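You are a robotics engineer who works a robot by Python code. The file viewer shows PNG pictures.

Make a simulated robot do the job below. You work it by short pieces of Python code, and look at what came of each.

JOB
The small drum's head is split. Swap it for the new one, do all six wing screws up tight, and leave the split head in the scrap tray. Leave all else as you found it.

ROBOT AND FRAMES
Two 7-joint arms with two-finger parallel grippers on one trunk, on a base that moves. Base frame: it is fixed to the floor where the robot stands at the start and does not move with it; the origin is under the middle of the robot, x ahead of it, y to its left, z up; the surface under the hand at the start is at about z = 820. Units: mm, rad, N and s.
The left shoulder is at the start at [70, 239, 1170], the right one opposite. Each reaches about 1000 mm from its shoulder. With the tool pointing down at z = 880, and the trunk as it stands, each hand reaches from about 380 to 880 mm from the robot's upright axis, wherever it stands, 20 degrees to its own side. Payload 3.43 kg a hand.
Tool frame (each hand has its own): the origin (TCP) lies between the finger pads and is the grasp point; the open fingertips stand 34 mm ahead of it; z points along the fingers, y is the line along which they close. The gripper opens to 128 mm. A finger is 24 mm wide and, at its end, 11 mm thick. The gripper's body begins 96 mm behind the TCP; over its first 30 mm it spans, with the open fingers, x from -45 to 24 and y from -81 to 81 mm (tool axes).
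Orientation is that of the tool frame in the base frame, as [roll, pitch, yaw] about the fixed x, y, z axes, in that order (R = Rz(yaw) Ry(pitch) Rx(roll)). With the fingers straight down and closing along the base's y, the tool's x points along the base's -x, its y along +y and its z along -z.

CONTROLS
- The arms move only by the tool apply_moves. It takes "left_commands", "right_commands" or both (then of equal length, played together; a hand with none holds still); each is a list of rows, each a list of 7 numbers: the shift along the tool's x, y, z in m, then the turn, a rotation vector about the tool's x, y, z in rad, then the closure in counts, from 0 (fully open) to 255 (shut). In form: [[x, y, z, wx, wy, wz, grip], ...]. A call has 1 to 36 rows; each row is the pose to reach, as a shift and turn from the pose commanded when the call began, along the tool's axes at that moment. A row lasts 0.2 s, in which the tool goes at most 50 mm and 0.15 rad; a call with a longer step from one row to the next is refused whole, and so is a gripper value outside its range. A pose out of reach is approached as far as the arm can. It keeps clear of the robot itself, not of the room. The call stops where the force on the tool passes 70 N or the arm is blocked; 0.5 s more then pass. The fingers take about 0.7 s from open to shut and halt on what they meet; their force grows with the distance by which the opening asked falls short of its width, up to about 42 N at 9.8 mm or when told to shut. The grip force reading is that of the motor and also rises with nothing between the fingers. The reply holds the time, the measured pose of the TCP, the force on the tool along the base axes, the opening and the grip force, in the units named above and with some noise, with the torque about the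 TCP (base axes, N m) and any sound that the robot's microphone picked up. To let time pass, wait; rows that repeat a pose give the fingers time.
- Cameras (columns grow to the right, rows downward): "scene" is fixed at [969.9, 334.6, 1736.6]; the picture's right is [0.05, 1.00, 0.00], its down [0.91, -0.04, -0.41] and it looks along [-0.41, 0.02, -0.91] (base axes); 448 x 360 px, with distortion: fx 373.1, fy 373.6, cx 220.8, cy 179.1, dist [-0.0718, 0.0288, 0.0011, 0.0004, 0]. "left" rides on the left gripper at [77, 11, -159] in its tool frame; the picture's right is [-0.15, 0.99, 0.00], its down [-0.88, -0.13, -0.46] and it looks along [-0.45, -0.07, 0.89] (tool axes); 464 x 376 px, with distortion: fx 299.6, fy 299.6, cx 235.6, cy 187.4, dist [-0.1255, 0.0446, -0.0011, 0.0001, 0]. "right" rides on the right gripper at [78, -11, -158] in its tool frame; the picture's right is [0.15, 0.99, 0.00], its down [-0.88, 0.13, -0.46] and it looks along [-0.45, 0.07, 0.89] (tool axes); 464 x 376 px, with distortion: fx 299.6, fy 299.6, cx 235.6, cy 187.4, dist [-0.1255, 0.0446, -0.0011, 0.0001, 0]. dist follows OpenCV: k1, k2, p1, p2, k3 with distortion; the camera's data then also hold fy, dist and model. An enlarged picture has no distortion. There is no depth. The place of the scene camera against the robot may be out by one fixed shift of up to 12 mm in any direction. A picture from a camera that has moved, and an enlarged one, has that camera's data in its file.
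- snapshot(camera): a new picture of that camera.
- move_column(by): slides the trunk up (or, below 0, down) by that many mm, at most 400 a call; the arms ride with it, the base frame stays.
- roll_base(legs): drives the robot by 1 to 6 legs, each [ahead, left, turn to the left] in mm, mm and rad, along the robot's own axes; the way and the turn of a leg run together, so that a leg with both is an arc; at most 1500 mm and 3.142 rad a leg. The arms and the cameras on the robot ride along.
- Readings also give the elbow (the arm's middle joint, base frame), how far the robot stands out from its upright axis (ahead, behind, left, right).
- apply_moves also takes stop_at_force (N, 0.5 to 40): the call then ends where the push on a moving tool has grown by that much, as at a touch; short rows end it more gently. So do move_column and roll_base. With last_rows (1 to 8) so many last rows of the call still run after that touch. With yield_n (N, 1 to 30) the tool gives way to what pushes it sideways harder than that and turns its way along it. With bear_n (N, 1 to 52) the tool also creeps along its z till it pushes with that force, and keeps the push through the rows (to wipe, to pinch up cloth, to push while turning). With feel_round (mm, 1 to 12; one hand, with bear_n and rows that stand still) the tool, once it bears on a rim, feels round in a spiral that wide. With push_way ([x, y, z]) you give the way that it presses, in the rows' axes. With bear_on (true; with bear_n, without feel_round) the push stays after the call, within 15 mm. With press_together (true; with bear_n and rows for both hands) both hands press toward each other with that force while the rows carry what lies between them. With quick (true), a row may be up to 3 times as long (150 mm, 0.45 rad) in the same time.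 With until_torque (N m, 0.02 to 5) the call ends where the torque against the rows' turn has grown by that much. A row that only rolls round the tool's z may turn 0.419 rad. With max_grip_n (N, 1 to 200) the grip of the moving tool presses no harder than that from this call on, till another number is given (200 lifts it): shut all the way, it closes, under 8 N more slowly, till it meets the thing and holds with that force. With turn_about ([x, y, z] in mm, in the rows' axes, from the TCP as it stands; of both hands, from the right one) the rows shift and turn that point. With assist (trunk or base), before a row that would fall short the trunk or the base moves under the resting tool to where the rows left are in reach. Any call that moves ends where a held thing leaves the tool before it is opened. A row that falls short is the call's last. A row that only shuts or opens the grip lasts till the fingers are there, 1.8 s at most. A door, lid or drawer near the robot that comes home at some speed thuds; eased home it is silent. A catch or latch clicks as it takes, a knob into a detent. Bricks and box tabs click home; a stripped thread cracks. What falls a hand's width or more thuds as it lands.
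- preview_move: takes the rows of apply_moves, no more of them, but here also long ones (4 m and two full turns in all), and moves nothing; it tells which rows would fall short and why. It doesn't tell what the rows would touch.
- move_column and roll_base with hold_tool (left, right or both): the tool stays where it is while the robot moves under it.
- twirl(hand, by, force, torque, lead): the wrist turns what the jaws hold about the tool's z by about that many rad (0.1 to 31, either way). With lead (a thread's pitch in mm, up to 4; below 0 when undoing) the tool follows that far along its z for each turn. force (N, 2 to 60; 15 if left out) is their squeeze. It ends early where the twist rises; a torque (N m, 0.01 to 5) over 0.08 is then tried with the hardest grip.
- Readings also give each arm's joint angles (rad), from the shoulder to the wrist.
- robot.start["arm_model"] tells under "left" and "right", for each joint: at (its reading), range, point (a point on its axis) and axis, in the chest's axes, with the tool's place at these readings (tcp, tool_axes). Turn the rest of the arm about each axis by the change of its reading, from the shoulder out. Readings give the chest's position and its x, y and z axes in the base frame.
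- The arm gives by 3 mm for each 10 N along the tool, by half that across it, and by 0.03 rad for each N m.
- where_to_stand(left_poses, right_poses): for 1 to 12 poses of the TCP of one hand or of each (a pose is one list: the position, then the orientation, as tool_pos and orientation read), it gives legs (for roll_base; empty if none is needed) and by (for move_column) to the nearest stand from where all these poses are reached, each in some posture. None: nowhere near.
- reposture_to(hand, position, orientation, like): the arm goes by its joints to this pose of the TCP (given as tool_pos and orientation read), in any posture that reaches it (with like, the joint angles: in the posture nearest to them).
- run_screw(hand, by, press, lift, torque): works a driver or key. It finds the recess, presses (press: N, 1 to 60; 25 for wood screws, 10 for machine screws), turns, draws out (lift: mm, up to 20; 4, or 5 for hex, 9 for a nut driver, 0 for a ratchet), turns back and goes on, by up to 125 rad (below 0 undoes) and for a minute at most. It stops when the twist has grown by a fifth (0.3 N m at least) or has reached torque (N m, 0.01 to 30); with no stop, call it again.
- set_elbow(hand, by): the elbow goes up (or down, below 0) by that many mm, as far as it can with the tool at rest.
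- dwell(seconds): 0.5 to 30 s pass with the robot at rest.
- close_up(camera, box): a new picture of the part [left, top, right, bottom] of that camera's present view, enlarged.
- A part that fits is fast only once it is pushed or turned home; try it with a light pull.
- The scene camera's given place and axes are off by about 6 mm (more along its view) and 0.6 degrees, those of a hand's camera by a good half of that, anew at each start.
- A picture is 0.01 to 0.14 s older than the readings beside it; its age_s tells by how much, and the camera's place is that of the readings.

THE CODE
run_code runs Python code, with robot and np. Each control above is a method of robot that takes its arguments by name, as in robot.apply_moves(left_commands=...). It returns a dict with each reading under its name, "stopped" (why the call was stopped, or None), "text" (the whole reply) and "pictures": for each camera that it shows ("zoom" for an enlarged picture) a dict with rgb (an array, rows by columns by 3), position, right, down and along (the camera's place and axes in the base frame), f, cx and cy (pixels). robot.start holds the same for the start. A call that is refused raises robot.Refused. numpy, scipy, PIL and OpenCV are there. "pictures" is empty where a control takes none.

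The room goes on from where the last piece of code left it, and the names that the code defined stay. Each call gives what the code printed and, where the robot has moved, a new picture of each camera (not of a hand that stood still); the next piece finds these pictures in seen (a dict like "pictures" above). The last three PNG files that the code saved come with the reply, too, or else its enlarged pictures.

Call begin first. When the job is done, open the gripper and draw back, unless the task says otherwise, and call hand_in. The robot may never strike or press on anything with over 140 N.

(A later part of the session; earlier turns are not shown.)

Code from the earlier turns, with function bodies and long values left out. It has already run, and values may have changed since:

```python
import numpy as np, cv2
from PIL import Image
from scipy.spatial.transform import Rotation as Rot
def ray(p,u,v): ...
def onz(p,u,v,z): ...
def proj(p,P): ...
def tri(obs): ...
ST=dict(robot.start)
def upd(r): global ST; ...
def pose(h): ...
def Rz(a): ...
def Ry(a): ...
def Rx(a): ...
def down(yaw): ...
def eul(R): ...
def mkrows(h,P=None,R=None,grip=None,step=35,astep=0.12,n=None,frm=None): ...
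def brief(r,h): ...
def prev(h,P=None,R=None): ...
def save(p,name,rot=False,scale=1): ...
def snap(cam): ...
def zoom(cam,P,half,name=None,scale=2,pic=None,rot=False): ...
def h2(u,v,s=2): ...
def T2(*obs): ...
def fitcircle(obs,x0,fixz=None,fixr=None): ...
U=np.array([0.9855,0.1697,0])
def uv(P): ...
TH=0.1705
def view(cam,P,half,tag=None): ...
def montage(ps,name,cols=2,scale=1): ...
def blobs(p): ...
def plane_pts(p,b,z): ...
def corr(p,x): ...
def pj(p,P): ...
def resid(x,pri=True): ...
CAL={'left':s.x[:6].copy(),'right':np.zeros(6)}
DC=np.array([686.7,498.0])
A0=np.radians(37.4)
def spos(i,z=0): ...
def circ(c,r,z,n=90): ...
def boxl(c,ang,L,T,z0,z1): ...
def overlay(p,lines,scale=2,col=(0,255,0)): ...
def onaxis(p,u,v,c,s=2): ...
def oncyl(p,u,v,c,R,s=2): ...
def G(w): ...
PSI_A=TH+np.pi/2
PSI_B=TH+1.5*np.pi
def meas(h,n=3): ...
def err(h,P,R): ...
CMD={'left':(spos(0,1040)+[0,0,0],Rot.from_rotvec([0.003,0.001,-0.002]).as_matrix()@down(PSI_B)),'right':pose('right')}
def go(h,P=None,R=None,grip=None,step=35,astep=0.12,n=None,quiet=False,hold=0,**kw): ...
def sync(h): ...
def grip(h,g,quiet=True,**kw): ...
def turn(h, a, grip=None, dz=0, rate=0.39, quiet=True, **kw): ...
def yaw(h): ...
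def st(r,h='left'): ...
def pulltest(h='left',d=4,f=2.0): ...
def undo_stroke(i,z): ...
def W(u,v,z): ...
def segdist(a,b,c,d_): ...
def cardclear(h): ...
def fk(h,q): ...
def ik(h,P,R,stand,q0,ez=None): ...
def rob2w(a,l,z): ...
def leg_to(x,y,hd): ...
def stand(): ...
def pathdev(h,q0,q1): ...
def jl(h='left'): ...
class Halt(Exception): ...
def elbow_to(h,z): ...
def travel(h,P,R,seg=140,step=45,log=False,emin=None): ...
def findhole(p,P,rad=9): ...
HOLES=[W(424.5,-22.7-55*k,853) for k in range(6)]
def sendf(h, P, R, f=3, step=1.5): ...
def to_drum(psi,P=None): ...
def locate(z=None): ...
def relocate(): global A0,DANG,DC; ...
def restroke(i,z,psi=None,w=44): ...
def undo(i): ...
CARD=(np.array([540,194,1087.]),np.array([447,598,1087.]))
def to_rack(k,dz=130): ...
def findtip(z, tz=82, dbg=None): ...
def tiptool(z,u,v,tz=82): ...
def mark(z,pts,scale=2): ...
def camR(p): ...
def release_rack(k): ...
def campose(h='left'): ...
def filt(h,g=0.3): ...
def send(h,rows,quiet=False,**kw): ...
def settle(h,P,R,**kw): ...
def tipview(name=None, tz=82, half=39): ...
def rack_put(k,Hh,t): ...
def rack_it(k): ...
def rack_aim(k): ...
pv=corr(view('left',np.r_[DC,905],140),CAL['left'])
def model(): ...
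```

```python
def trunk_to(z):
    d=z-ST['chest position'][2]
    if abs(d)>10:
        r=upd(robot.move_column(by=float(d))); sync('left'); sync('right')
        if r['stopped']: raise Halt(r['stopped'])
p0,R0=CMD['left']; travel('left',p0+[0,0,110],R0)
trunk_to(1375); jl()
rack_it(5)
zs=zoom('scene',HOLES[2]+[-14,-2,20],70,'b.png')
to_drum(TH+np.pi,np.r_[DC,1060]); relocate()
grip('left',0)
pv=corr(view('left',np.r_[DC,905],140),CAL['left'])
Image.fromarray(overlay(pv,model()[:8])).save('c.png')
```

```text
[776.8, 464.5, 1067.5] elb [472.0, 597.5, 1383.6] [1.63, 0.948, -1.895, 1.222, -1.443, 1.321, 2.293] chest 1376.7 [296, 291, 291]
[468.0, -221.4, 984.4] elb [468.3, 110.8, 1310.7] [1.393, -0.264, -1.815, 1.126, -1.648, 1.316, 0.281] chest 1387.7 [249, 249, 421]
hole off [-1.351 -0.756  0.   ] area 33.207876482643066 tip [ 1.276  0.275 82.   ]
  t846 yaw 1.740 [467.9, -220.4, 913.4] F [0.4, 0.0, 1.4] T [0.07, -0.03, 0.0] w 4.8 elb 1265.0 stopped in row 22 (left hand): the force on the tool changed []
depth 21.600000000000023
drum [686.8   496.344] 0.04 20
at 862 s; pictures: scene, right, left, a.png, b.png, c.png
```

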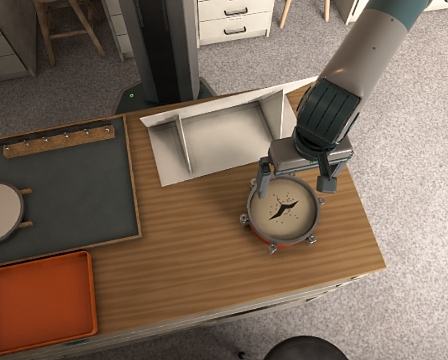

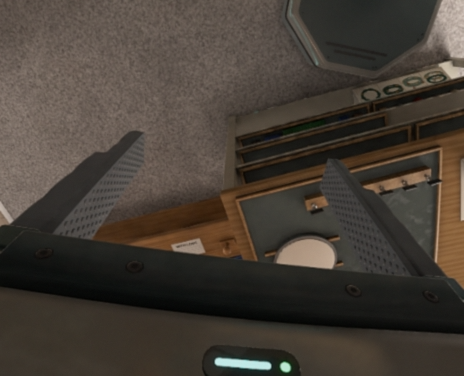

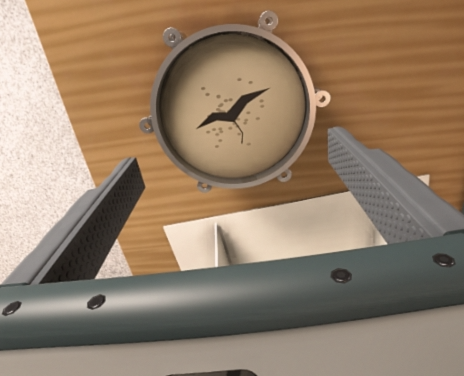

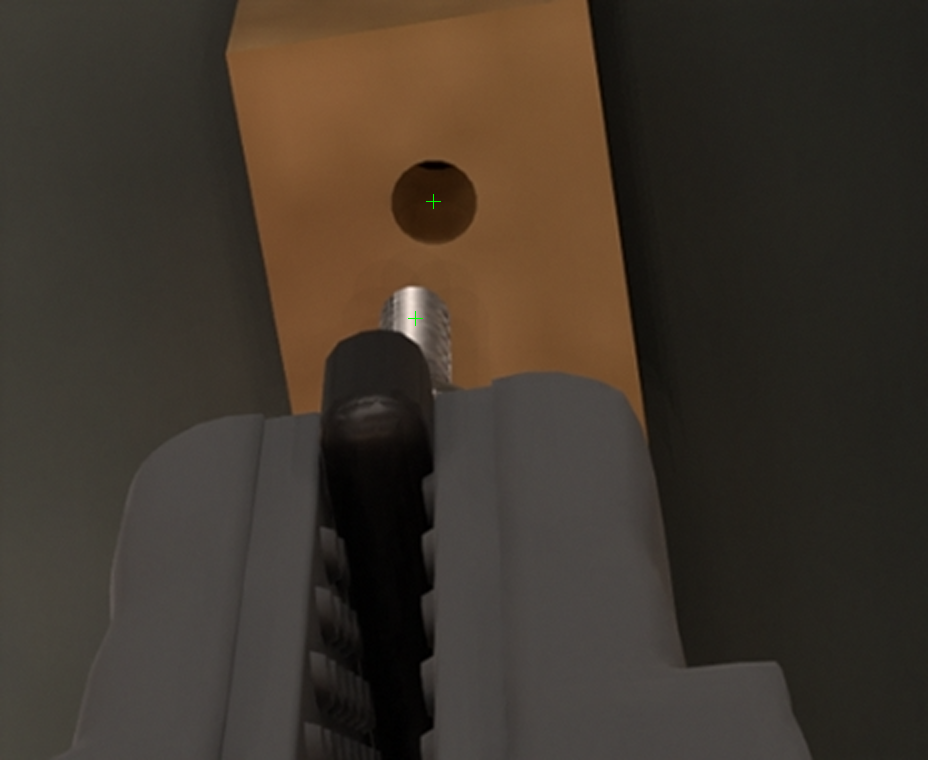

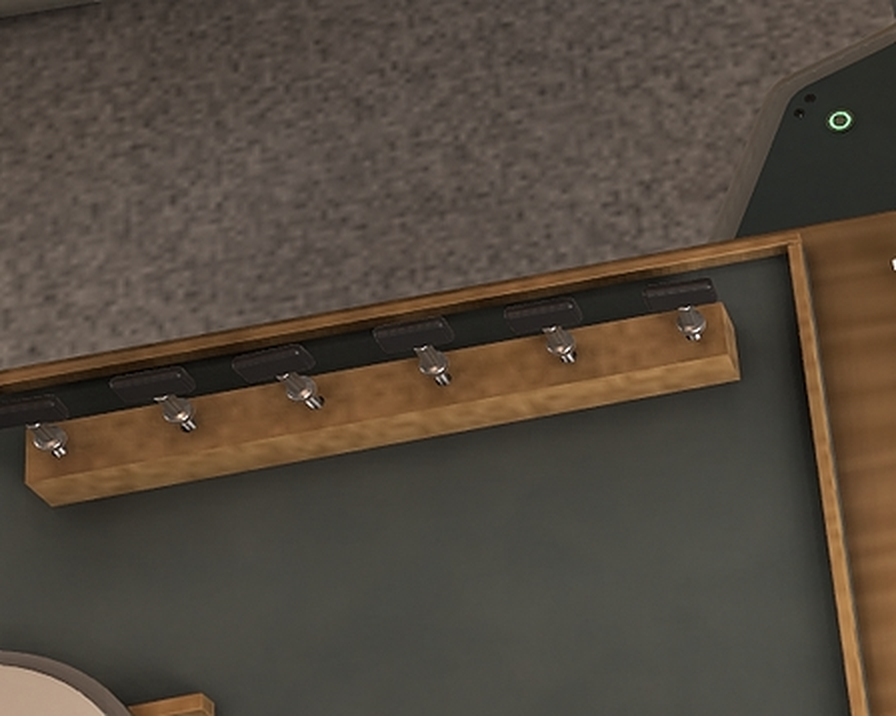

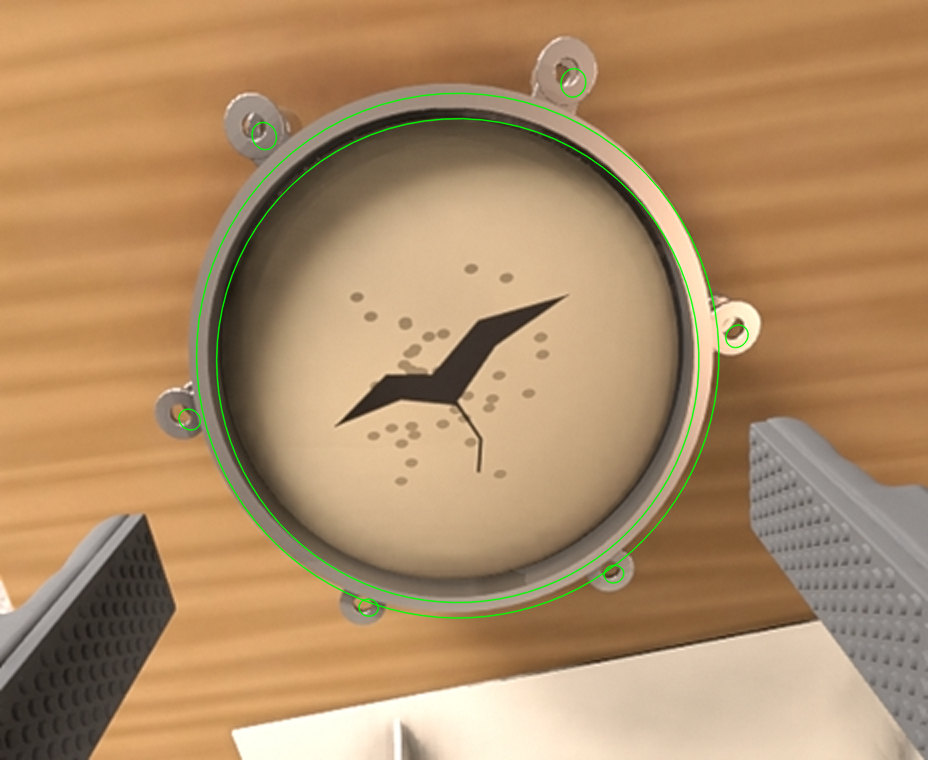

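```python
E=np.array([onz(pv,*h2(u,v),895.5)[:2] for u,v in [(254,127),(181,413),(362,606),(611,571),(733,327),(566,70)]])
def hexfit(E,idx=None):
    idx=np.arange(6) if idx is None else np.array(idx)
    zc=E[:,0]+1j*E[:,1]; w=np.exp(1j*np.pi/3*idx)
    x=np.linalg.lstsq(np.stack([np.ones(len(w)),w],1),zc,rcond=None)[0]
    return np.array([x[0].real,x[0].imag]),abs(x[1]),np.angle(x[1]),np.abs(zc-x[0]-x[1]*w)
print(hexfit(E), DC, A0)
HC=(hexfit(E)[0]+DC)/2; HA=hexfit(E)[2]-np.pi/6
def hp(c,a,z,r=82.7): return np.array([c[0]+r*np.cos(a),c[1]+r*np.sin(a),z])
PSI_H=HA+np.pi/2
travel('left',hp(HC,HA,980),down(PSI_H)); grip('left',G(26))
go('left',hp(HC,HA,960),down(PSI_H),quiet=True)
r=sendf('left',hp(HC,HA,933.5),down(PSI_H),f=3,step=2); st(r)
zt=tipview('a.png',tz=30,half=50)
```

```text
(array([688.828, 498.475]), np.float64(96.65977557904017), np.float64(0.6962898254113604), array([0.306, 0.723, 0.58 , 0.441, 0.531, 0.257])) [686.8   496.344] 0.6927667458903778
  t870 yaw 1.745 [768.9, 511.1, 933.8] F [0.1, 0.7, 0.4] T [-0.02, -0.01, 0.0] w 26.1 elb 1314.4  []
at 870 s; pictures: scene, left, a.png
```

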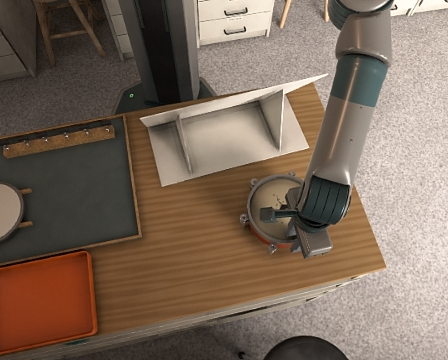

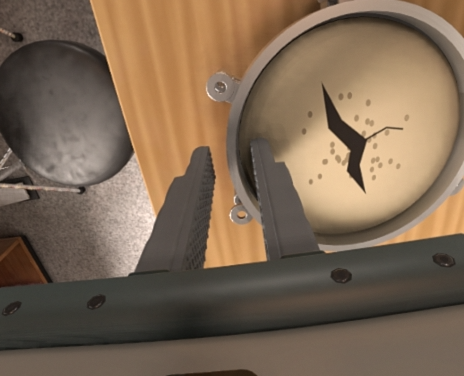

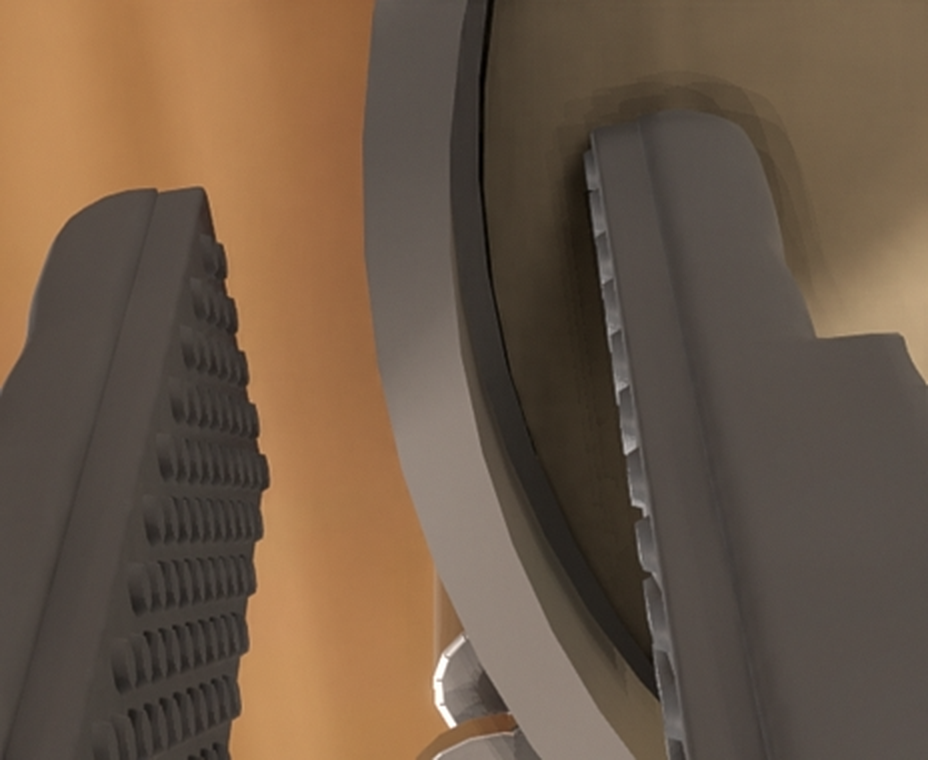

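```python
f0=meas('left',2)[2:4]
r=grip('left',255); st(r)
HOOP_GRIP=CMD['left']; HG0=snap('left'); SG0=zoom('scene',[674,495,900],55)
p0,R0=CMD['left']
r=sendf('left',p0+[0,0,30],R0,f=6,step=2); st(r)
print(f0,meas('left',2)[2:4])
HG1=snap('left'); SG1=zoom('scene',[674,495,900],55)
montage([HG0,HG1,SG0,SG1],'a.png',scale=1.5)
```

```text
t871 yaw 1.745 [769.0, 510.8, 933.8] F [-0.7, -0.1, 0.1] T [-0.03, 0.0, -0.09] w 4.4 elb 1314.4  []
  t875 yaw 1.745 [769.2, 511.1, 964.1] F [0.2, -0.1, -1.7] T [0.01, -0.12, -0.01] w 4.1 elb 1327.8  []
(array([ 0.3,  0.3, -0.7]), array([-0.01 , -0.01 , -0.005])) (array([-0.05,  0.35, -1.85]), array([ 0.005, -0.13 ,  0.01 ]))
at 876 s; pictures: scene, left, a.png
```

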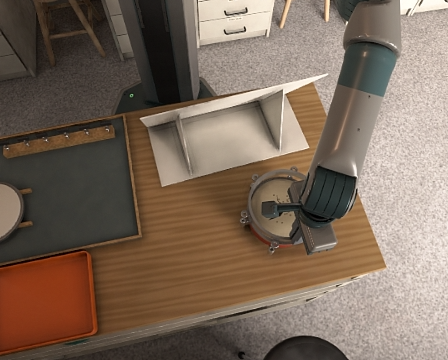

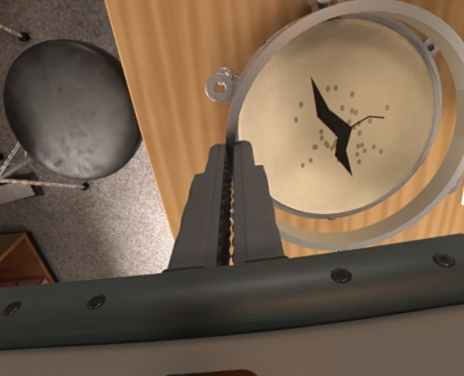

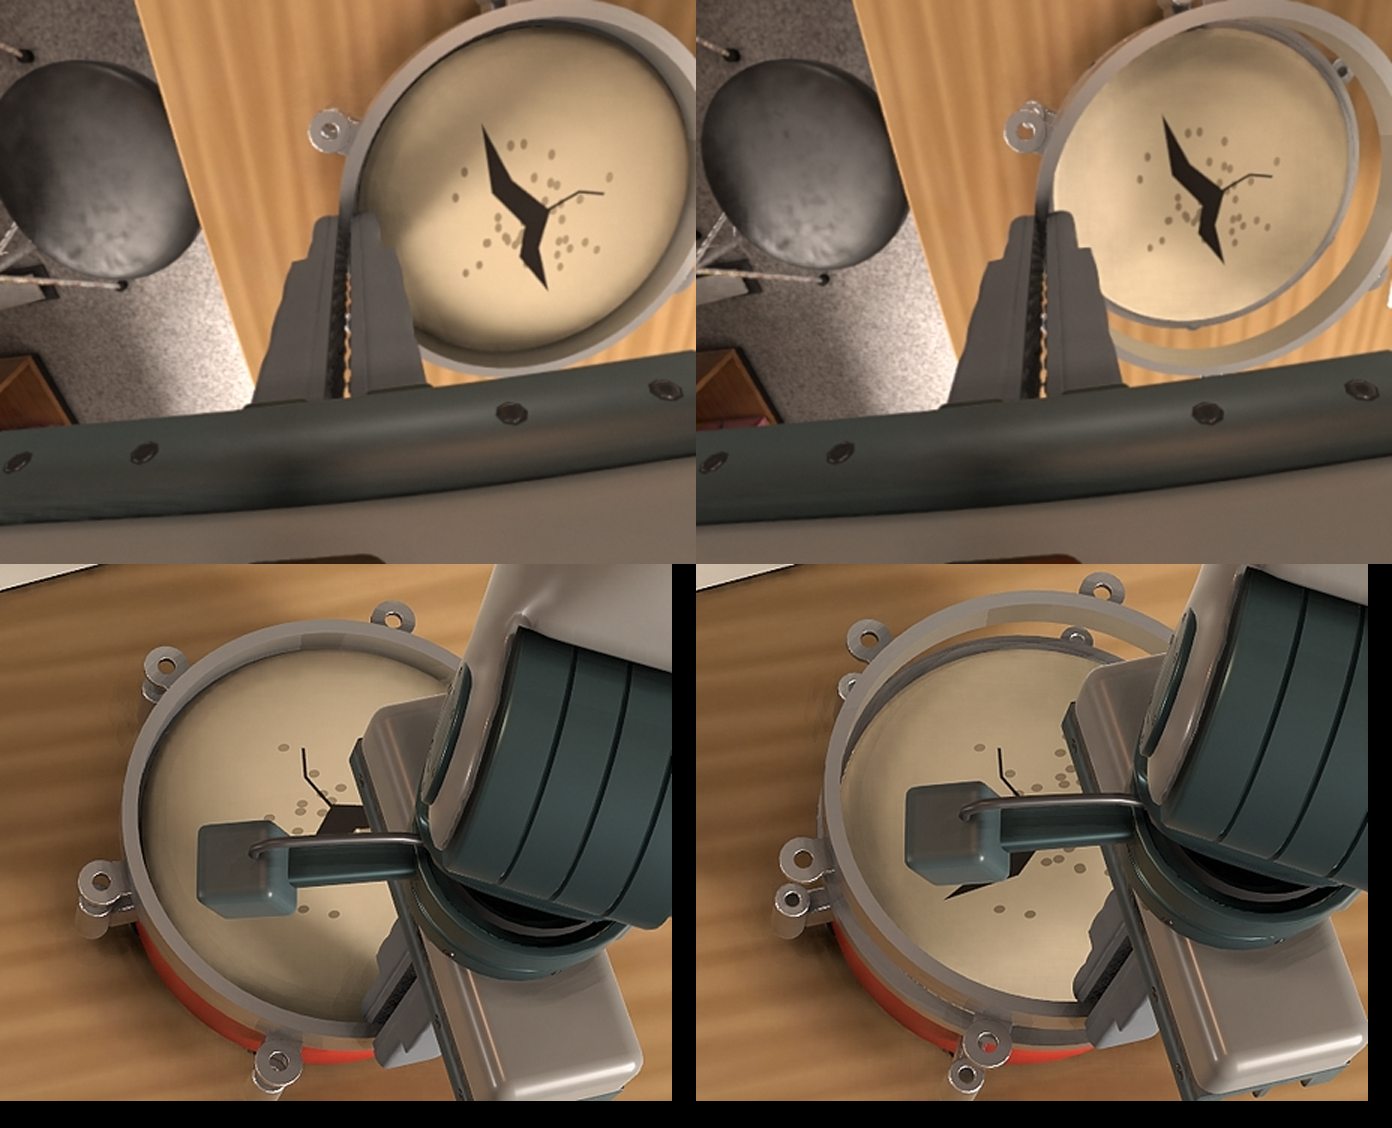

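```python
RH=down(PSI_H)
travel('left',np.r_[CMD['left'][0][:2],1010],RH,step=25)
for P in (W(815,130,1010),W(770,-40,1010),W(675,-95,1000)):
    travel('left',P,RH,step=25,emin=1300); jl()
go('left',W(675,-95,905),RH,step=20,quiet=True); jl()
zs=zoom('scene',W(580,-95,850),70,'a.png')
```

```text
[780.8, 265.9, 1011.2] elb [528.1, 475.2, 1346.2] [1.48, 0.635, -1.805, 1.178, -1.534, 1.272, -0.59] chest 1386.0 [263, 255, 251]
[766.8, 92.4, 1009.9] elb [547.8, 341.3, 1333.6] [1.459, 0.318, -1.775, 1.007, -1.536, 1.306, -0.442] chest 1387.6 [250, 235, 248]
[682.3, 21.1, 1001.1] elb [545.8, 321.7, 1335.5] [1.468, 0.264, -1.819, 1.237, -1.576, 1.278, -0.15] chest 1386.4 [251, 214, 224]
[682.6, 21.4, 906.8] elb [531.3, 299.1, 1278.8] [1.33, 0.206, -1.847, 1.086, -1.635, 1.173, -0.213] chest 1386.4 [192, 145, 224]
at 886 s; pictures: scene, left, a.png
```

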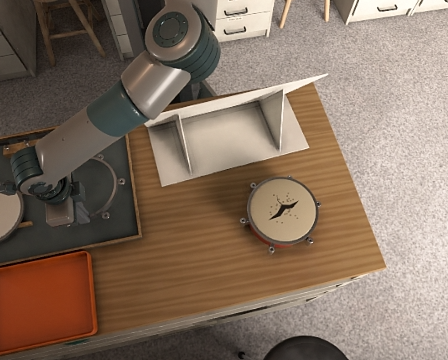

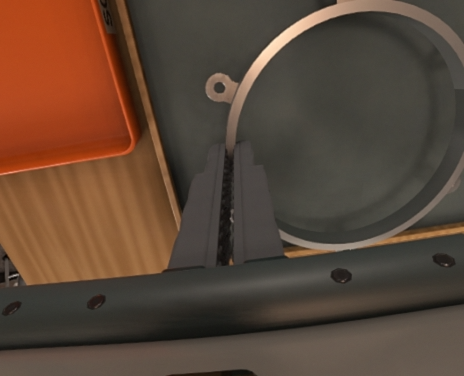

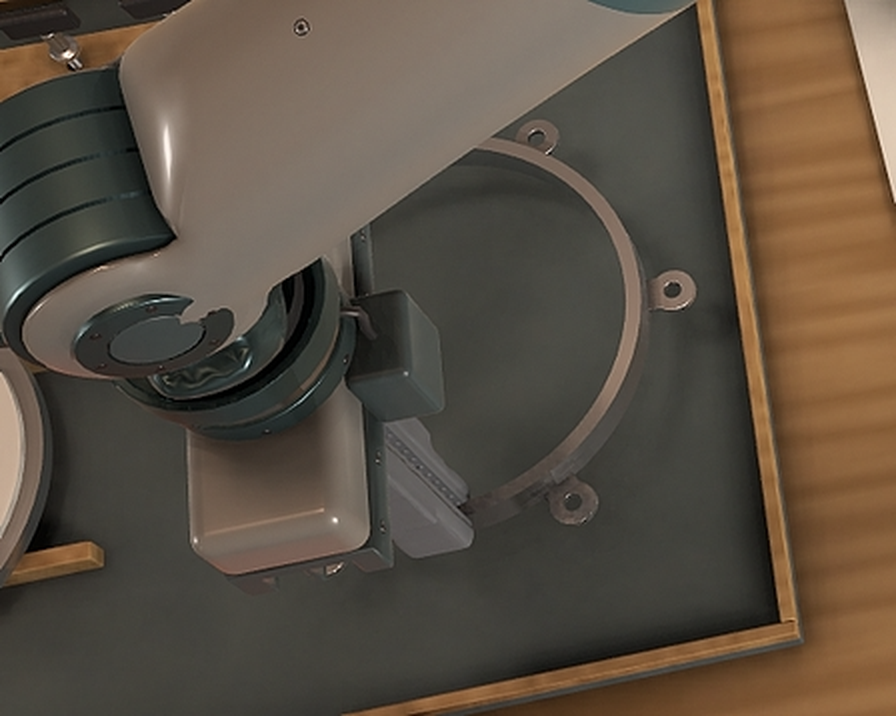

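```python
elbow_to('left',1330); jl()
r=sendf('left',W(675,-95,855),RH,f=3,step=1.5); st(r); jl()
if r['stopped'] and pose('left')[0][2]<875:
    HOOP_DOWN=CMD['left']; grip('left',G(26))
    HG2=snap('left')
    p0,R0=CMD['left']; go('left',p0+[0,0,130],RH,step=20,quiet=True); jl()
    pvh=corr(view('left',W(592,-95,835),200),CAL['left']); save(pvh,'a.png',scale=2)
```

```text
[681.5, 20.7, 906.0] elb [538.9, 271.1, 1331.1] [1.477, 0.134, -2.194, 1.084, -1.33, 0.965, -0.234] chest 1387.7 [245, 171, 224]
  t893 yaw 1.744 [680.7, 21.2, 870.6] F [-1.0, 0.3, -0.4] T [0.04, 0.0, -0.02] w 4.1 elb 1301.5 stopped in row 26 (left hand): the force on the tool changed []
[680.7, 21.2, 870.6] elb [533.7, 258.5, 1301.5] [1.41, 0.11, -2.196, 1.005, -1.346, 0.942, -0.264] chest 1387.6 [215, 145, 223]
[680.8, 20.8, 1000.8] elb [545.6, 294.2, 1394.2] [1.627, 0.194, -2.145, 1.241, -1.312, 1.061, -0.173] chest 1387.7 [307, 238, 223]
at 896 s; pictures: scene, left, a.png
```

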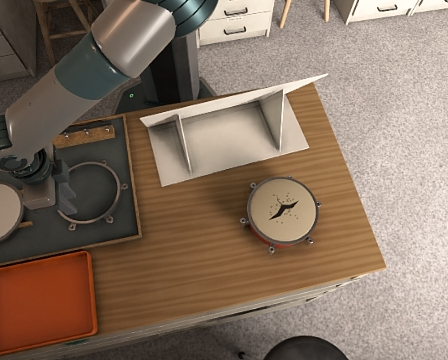

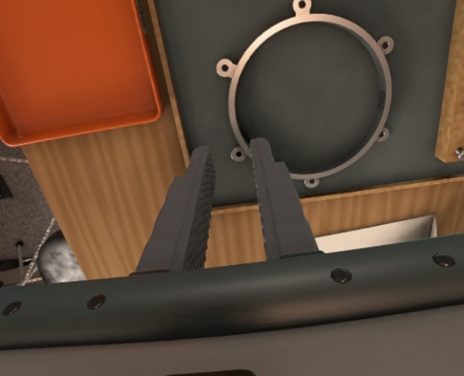

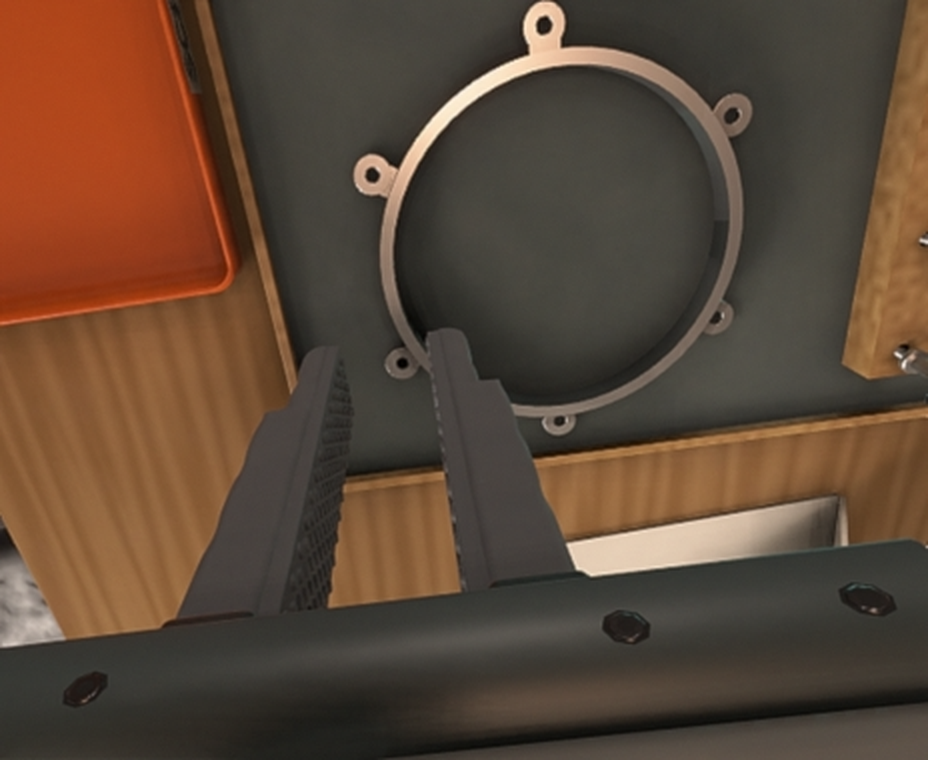

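```python
travel('left',W(700,-130,1120),down(TH+0.9),emin=1300); jl()
TV1=corr(snap('left'),CAL['left']); save(TV1,'a.png',scale=2)
travel('left',W(690,-150,1120),down(TH),emin=1300); jl()
grip('left',0)
TV2=corr(snap('left'),CAL['left']); save(TV2,'b.png',scale=2)
TV3=zoom('scene',W(800,-170,830),70,'c.png'); TV3['position']=TV3['position']+np.array([13.8,2.6,-3.0])
```

```text
[710.5, -9.3, 1118.8] elb [542.1, 276.4, 1444.0] [1.714, 0.157, -1.995, 1.105, -1.25, 1.281, -0.942] chest 1394.7 [352, 330, 267]
[706.8, -29.9, 1119.7] elb [537.6, 265.9, 1429.0] [1.672, 0.127, -1.908, 1.07, -1.323, 1.333, -1.813] chest 1394.7 [339, 323, 281]
at 901 s; pictures: scene, left, a.png, b.png, c.png
```

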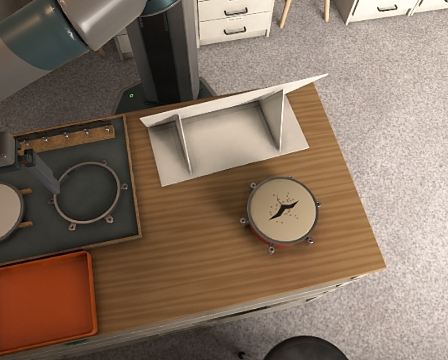

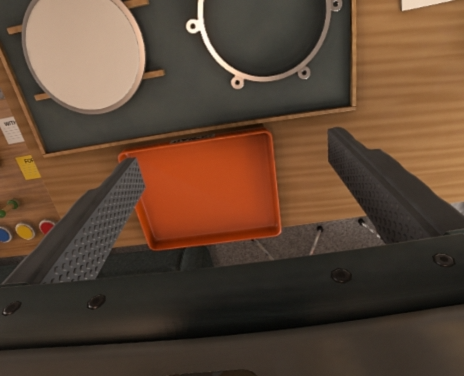

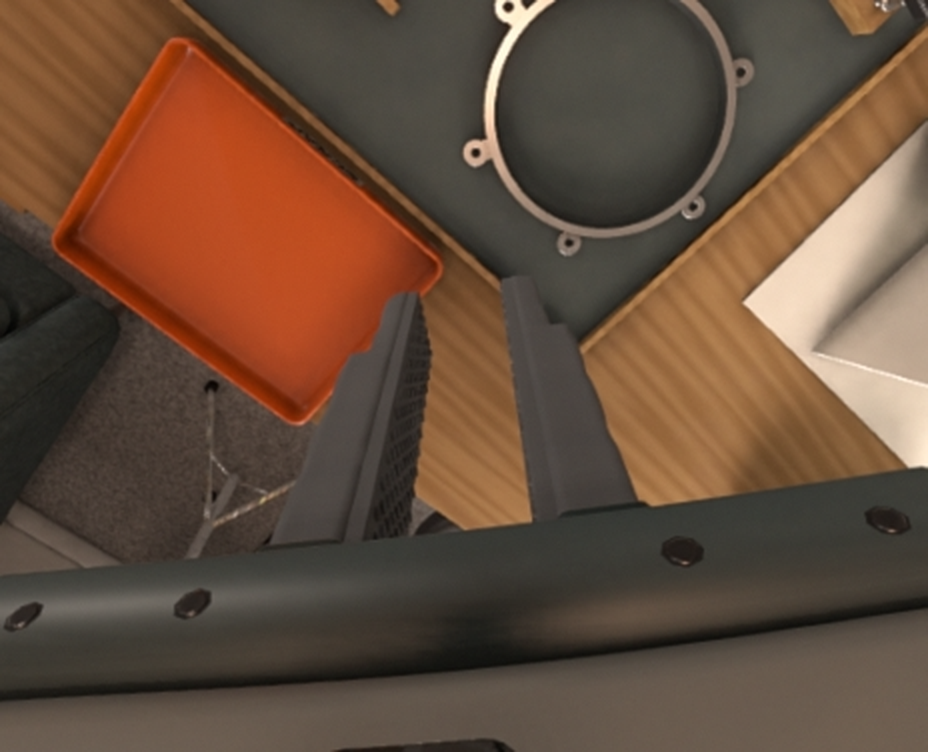

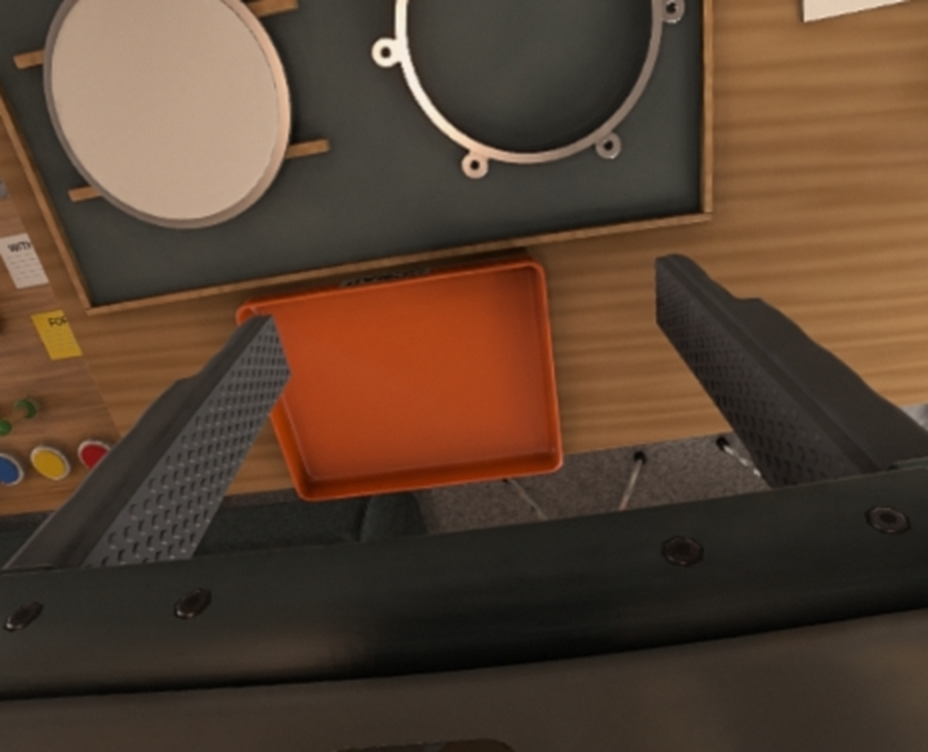

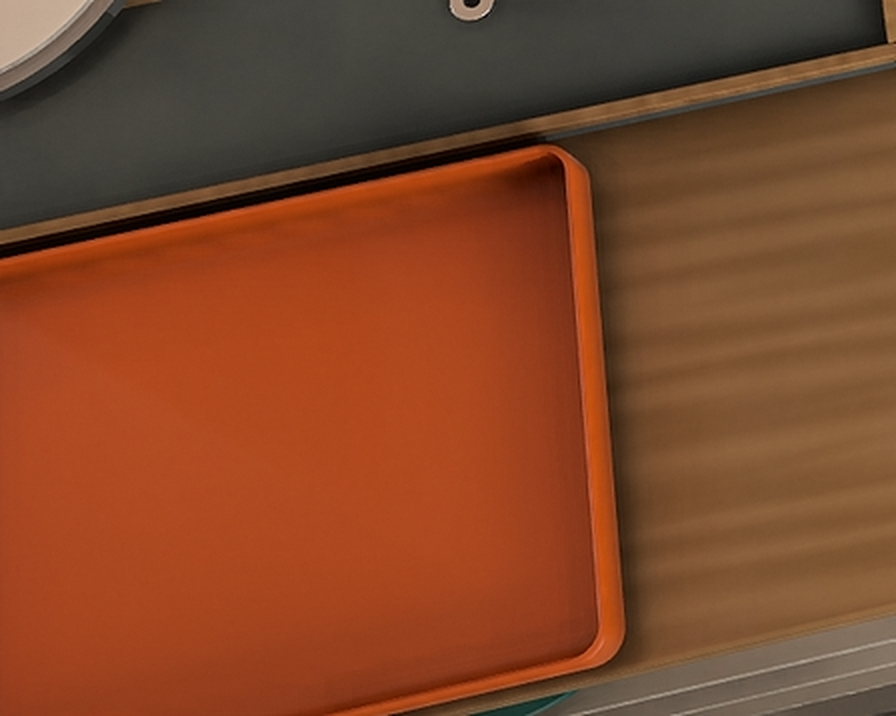

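```python
for o in [((TV1,440,267),(TV2,539,265),(TV3,565,152)),((TV1,297,420),(TV2,560,468),(TV3,602,655)),((TV1,57,245),(TV2,303,497)),((TV1,178,41),(TV2,241,310))]:
    P,e=T2(*o); print(uv(P),e,[np.round(uv(onz(p,*h2(u,v),850))[:2]).tolist() for p,u,v in o])
print('floor',[np.round(uv(onz(TV2,*h2(u,v),824))[:2]).tolist() for u,v in [(526,256),(545,453),(310,478)]])
print('newhead',fitcircle([(TV2,[(190,227),(291,118),(44,80),(100,198),(270,185)])],[646,-236,846,85],fixz=846)[0])
print('drum uv',uv(np.r_[DC,0]))
QR=np.array([1.6,0.5,-1.8,1.2,-1.5,1.3,0.0])
def both(c,z,ub,vb,zc,lean=0.0,hd=TH,ez=None):
    b=W(ub,vb,0); sd=(b[0],b[1],hd,zc)
    for h,s in (('left',1),('right',-1)):
        R=Rot.from_rotvec(-s*lean*U).as_matrix()@down(PSI_B if s>0 else PSI_A)
        q,e,el=ik(h,W(c[0],c[1]+s*92,z),R,sd,QR*[1,1,1,1,1,1,0]+[0,0,0,0,0,0,1.5],ez); print('  ',h,q,round(e,1),np.round(uv(el)),'card',round(segdist(el,W(c[0],c[1]+s*92,z)-R[:,2]*236,*CARD)))
print('drum'); both((761,373),918,35,373,1300,ez=1300)
print('tray'); both((850,-220),858,40,-220,1200,ez=1200)
print('new'); both((597,-342),868,35,-342,1300,ez=1300)
```

```text
[ 752.465 -107.439  846.459] [1.99, 1.08, 1.05] [[753.0, -109.0], [750.0, -108.0], [753.0, -106.0]]
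[ 938.66  -107.367  844.013] [1.52, 1.38, 0.54] [[934.0, -110.0], [936.0, -107.0], [939.0, -105.0]]
[ 914.124 -326.611  879.168] [1.64, 1.64] [[936.0, -337.0], [934.0, -341.0]]
[ 755.467 -342.708  839.55 ] [1.75, 1.75] [[754.0, -338.0], [751.0, -339.0]]
floor [[750.0, -115.0], [936.0, -117.0], [932.0, -340.0]]
newhead [ 648.03  -241.288  846.      87.122]
drum uv [761.071 372.597   0.   ]
drum
   left [ 1.607  0.185 -2.152  1.082 -1.238  1.091  2.374] 0.0 [ 528.  662. 1300.] card 180
   right [ 1.61   0.175 -2.16   1.077 -1.231  1.09   2.376] 0.0 [ 528.   83. 1300.] card 163
tray
   left [ 1.557 -0.108 -2.566  0.35  -0.607  1.268  1.876] 0.1 [ 530.  -47. 1169.] card 170
   right [ 1.548 -0.119 -2.566  0.325 -0.609  1.281  1.874] 0.1 [ 529. -393. 1164.] card 471
new
   left [ 1.611  0.339 -2.201  1.721 -1.627  0.954  2.957] 0.0 [ 515.   13. 1300.] card 225
   right [ 1.615  0.33  -2.205  1.718 -1.622  0.954  2.961] 0.0 [ 516. -697. 1300.] card 535
at 901 s; pictures: none, as the robot has not moved
```

```python
def spin_to(h,psi):
    # psi given relative to the robot's heading, unwrapped: left 0..2pi, right -2pi..0 (with some margin)
    hd=ST['robot x, y, heading'][2]; R0=CMD[h][1]; cur=np.arctan2(-R0[0,1],R0[1,1])-hd
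    cur=(cur+0.7)%(2*np.pi)-0.7 if h=='left' else (cur-0.7)%(2*np.pi)+0.7-2*np.pi
    return turn(h,psi-cur)
hd=ST['robot x, y, heading'][2]
sync('right')
travel('left',W(690,-100,1230),down(TH),emin=1300); jl()
travel('left',rob2w(680,220,1230),down(TH),emin=1300); jl()
spin_to('left',1.5*np.pi); jl()
p0,R0=CMD['right']
for P in (rob2w(380,-430,1270),rob2w(520,-330,1230),rob2w(680,-220,1230)):
    go('right',P,down(hd-0.3),quiet=True); jl('right')
spin_to('right',-1.5*np.pi); jl('right')
```

```text
[696.6, 19.4, 1230.9] elb [538.5, 322.5, 1498.2] [1.838, 0.258, -1.868, 1.241, -1.251, 1.443, -1.785] chest 1396.0 [392, 403, 275]
[707.0, 174.4, 1229.7] elb [522.8, 460.9, 1502.2] [1.885, 0.586, -1.899, 1.484, -1.297, 1.443, -1.874] chest 1394.5 [391, 409, 221]
[707.7, 176.1, 1229.3] elb [493.3, 416.1, 1592.7] [2.157, 0.429, -2.423, 1.485, -0.927, 1.121, 2.236] chest 1395.2 [446, 414, 221]
[246.9, -376.5, 1271.2] elb [-42.9, -533.6, 1451.6] [2.447, 1.436, -2.138, 2.318, -1.286, 1.724, -1.969] chest 1394.7 [696, 766, 667]
[409.9, -314.7, 1229.9] elb [131.0, -502.9, 1518.4] [2.128, 0.986, -2.096, 2.051, -1.328, 1.398, -1.876] chest 1394.7 [695, 647, 544]
[593.9, -251.3, 1230.6] elb [290.9, -400.9, 1524.8] [1.953, 0.562, -2.016, 1.494, -1.23, 1.372, -2.012] chest 1396.6 [691, 588, 471]
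[594.3, -251.0, 1231.1] elb [288.8, -381.7, 1560.6] [2.061, 0.506, -2.213, 1.492, -1.096, 1.25, 2.342] chest 1396.1 [692, 588, 471]
at 917 s; pictures: scene, right, left
```

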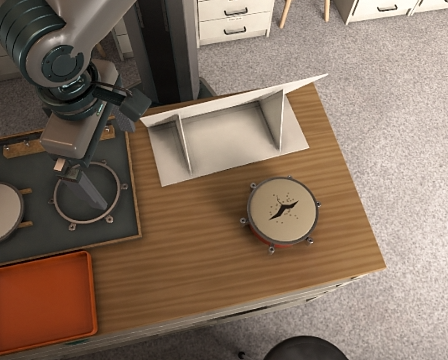

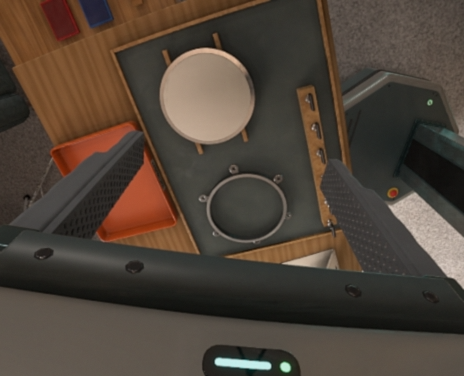

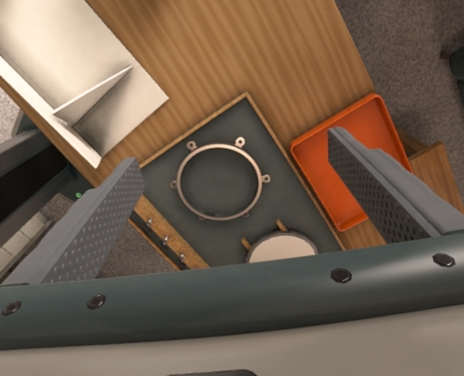

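```python
def roll_to(u,v,hd=None,**kw):
    hd=TH if hd is None else hd
    x0,y0,h0=ST['robot x, y, heading']; legs=[]
    if abs(hd-h0)>0.012: legs.append([0.,0.,float(hd-h0)]); h0=hd
    d=Rz(h0).T@(W(u,v,0)-np.array([x0,y0,0]))
    if np.linalg.norm(d)>3: legs.append([float(d[0]),float(d[1]),0.])
    if not legs: return
    r=upd(robot.roll_base(legs=legs,**kw)); sync('left'); sync('right')
    x,y,h=r['robot x, y, heading']; print('base',uv(np.array([x,y,0]))[:2],h,r['stopped'])
    if r['stopped']: print(r['text']); raise Halt(r['stopped'])
    return r
STAND1=list(ST['robot x, y, heading'])
roll_to(25,373); jl(); jl('right')
```

```text
base [ 23.845 371.24 ] 0.172 None
[591.5, 706.5, 1230.1] elb [297.9, 838.5, 1593.1] [2.155, 0.438, -2.41, 1.496, -0.941, 1.126, 2.246] chest 1395.1 [522, 420, 230]
[668.6, 270.1, 1230.2] elb [447.8, 24.7, 1560.0] [2.061, 0.506, -2.213, 1.492, -1.096, 1.251, 2.34] chest 1395.1 [488, 405, 202]
at 921 s; pictures: scene, right, left
```

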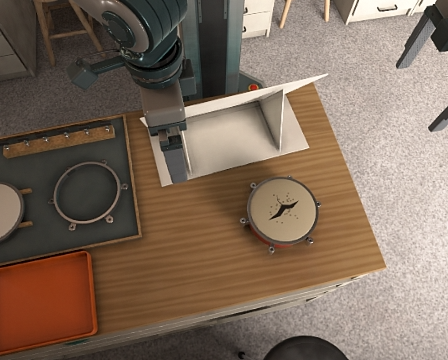

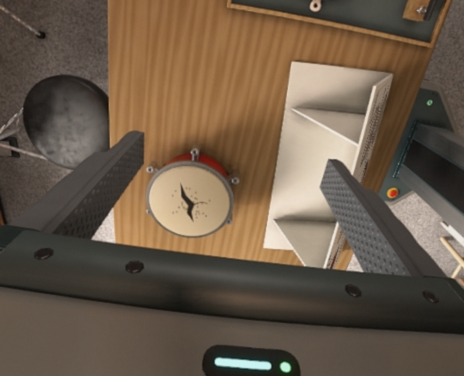

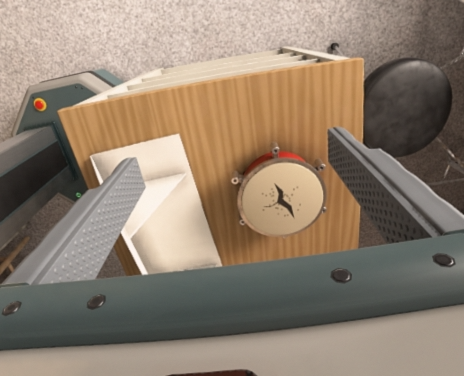

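```python
trunk_to(1330)
DU,DV=761.0,372.6
RV=[]
def rview(h,half=50):
    for _ in range(2): go(h,*CMD[h],quiet=True)
    z=zoom(h,np.r_[DC,897],half); z['cmd']=CMD[h]; z['read']=pose(h); return z
travel('right',W(DU,DV-110,1130),down(PSI_A),emin=1290); RV.append(rview('right'))
travel('right',W(DU,DV,1130),down(PSI_A),emin=1290); RV.append(rview('right'))
turn('right',np.pi/2); RV.append(rview('right'))
turn('right',np.pi/2); RV.append(rview('right')); jl('right')
travel('right',W(DU,DV-10,1020),down(PSI_B),emin=1290); RV.append(rview('right',65))
turn('right',-np.pi/2); RV.append(rview('right',65))
turn('right',-np.pi/2); RV.append(rview('right',65)); jl('right')
travel('right',W(DU,DV-100,1000),down(PSI_A),emin=1290); RV.append(rview('right',65)); jl('right')
montage(RV,'a.png',cols=4)
```

```text
[686.7, 496.2, 1128.6] elb [490.4, 219.8, 1396.7] [1.742, 0.077, -1.827, 1.0, -1.302, 1.464, -0.682] chest 1331.3 [313, 302, 215]
[687.4, 487.2, 1020.3] elb [491.5, 220.7, 1360.7] [1.665, 0.059, -2.049, 1.002, -1.22, 1.229, 2.429] chest 1334.2 [277, 237, 210]
[701.1, 398.2, 999.3] elb [498.7, 149.1, 1361.9] [1.67, 0.232, -2.087, 1.143, -1.264, 1.162, 2.395] chest 1333.7 [282, 223, 203]
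at 941 s; pictures: scene, right, left, a.png
```

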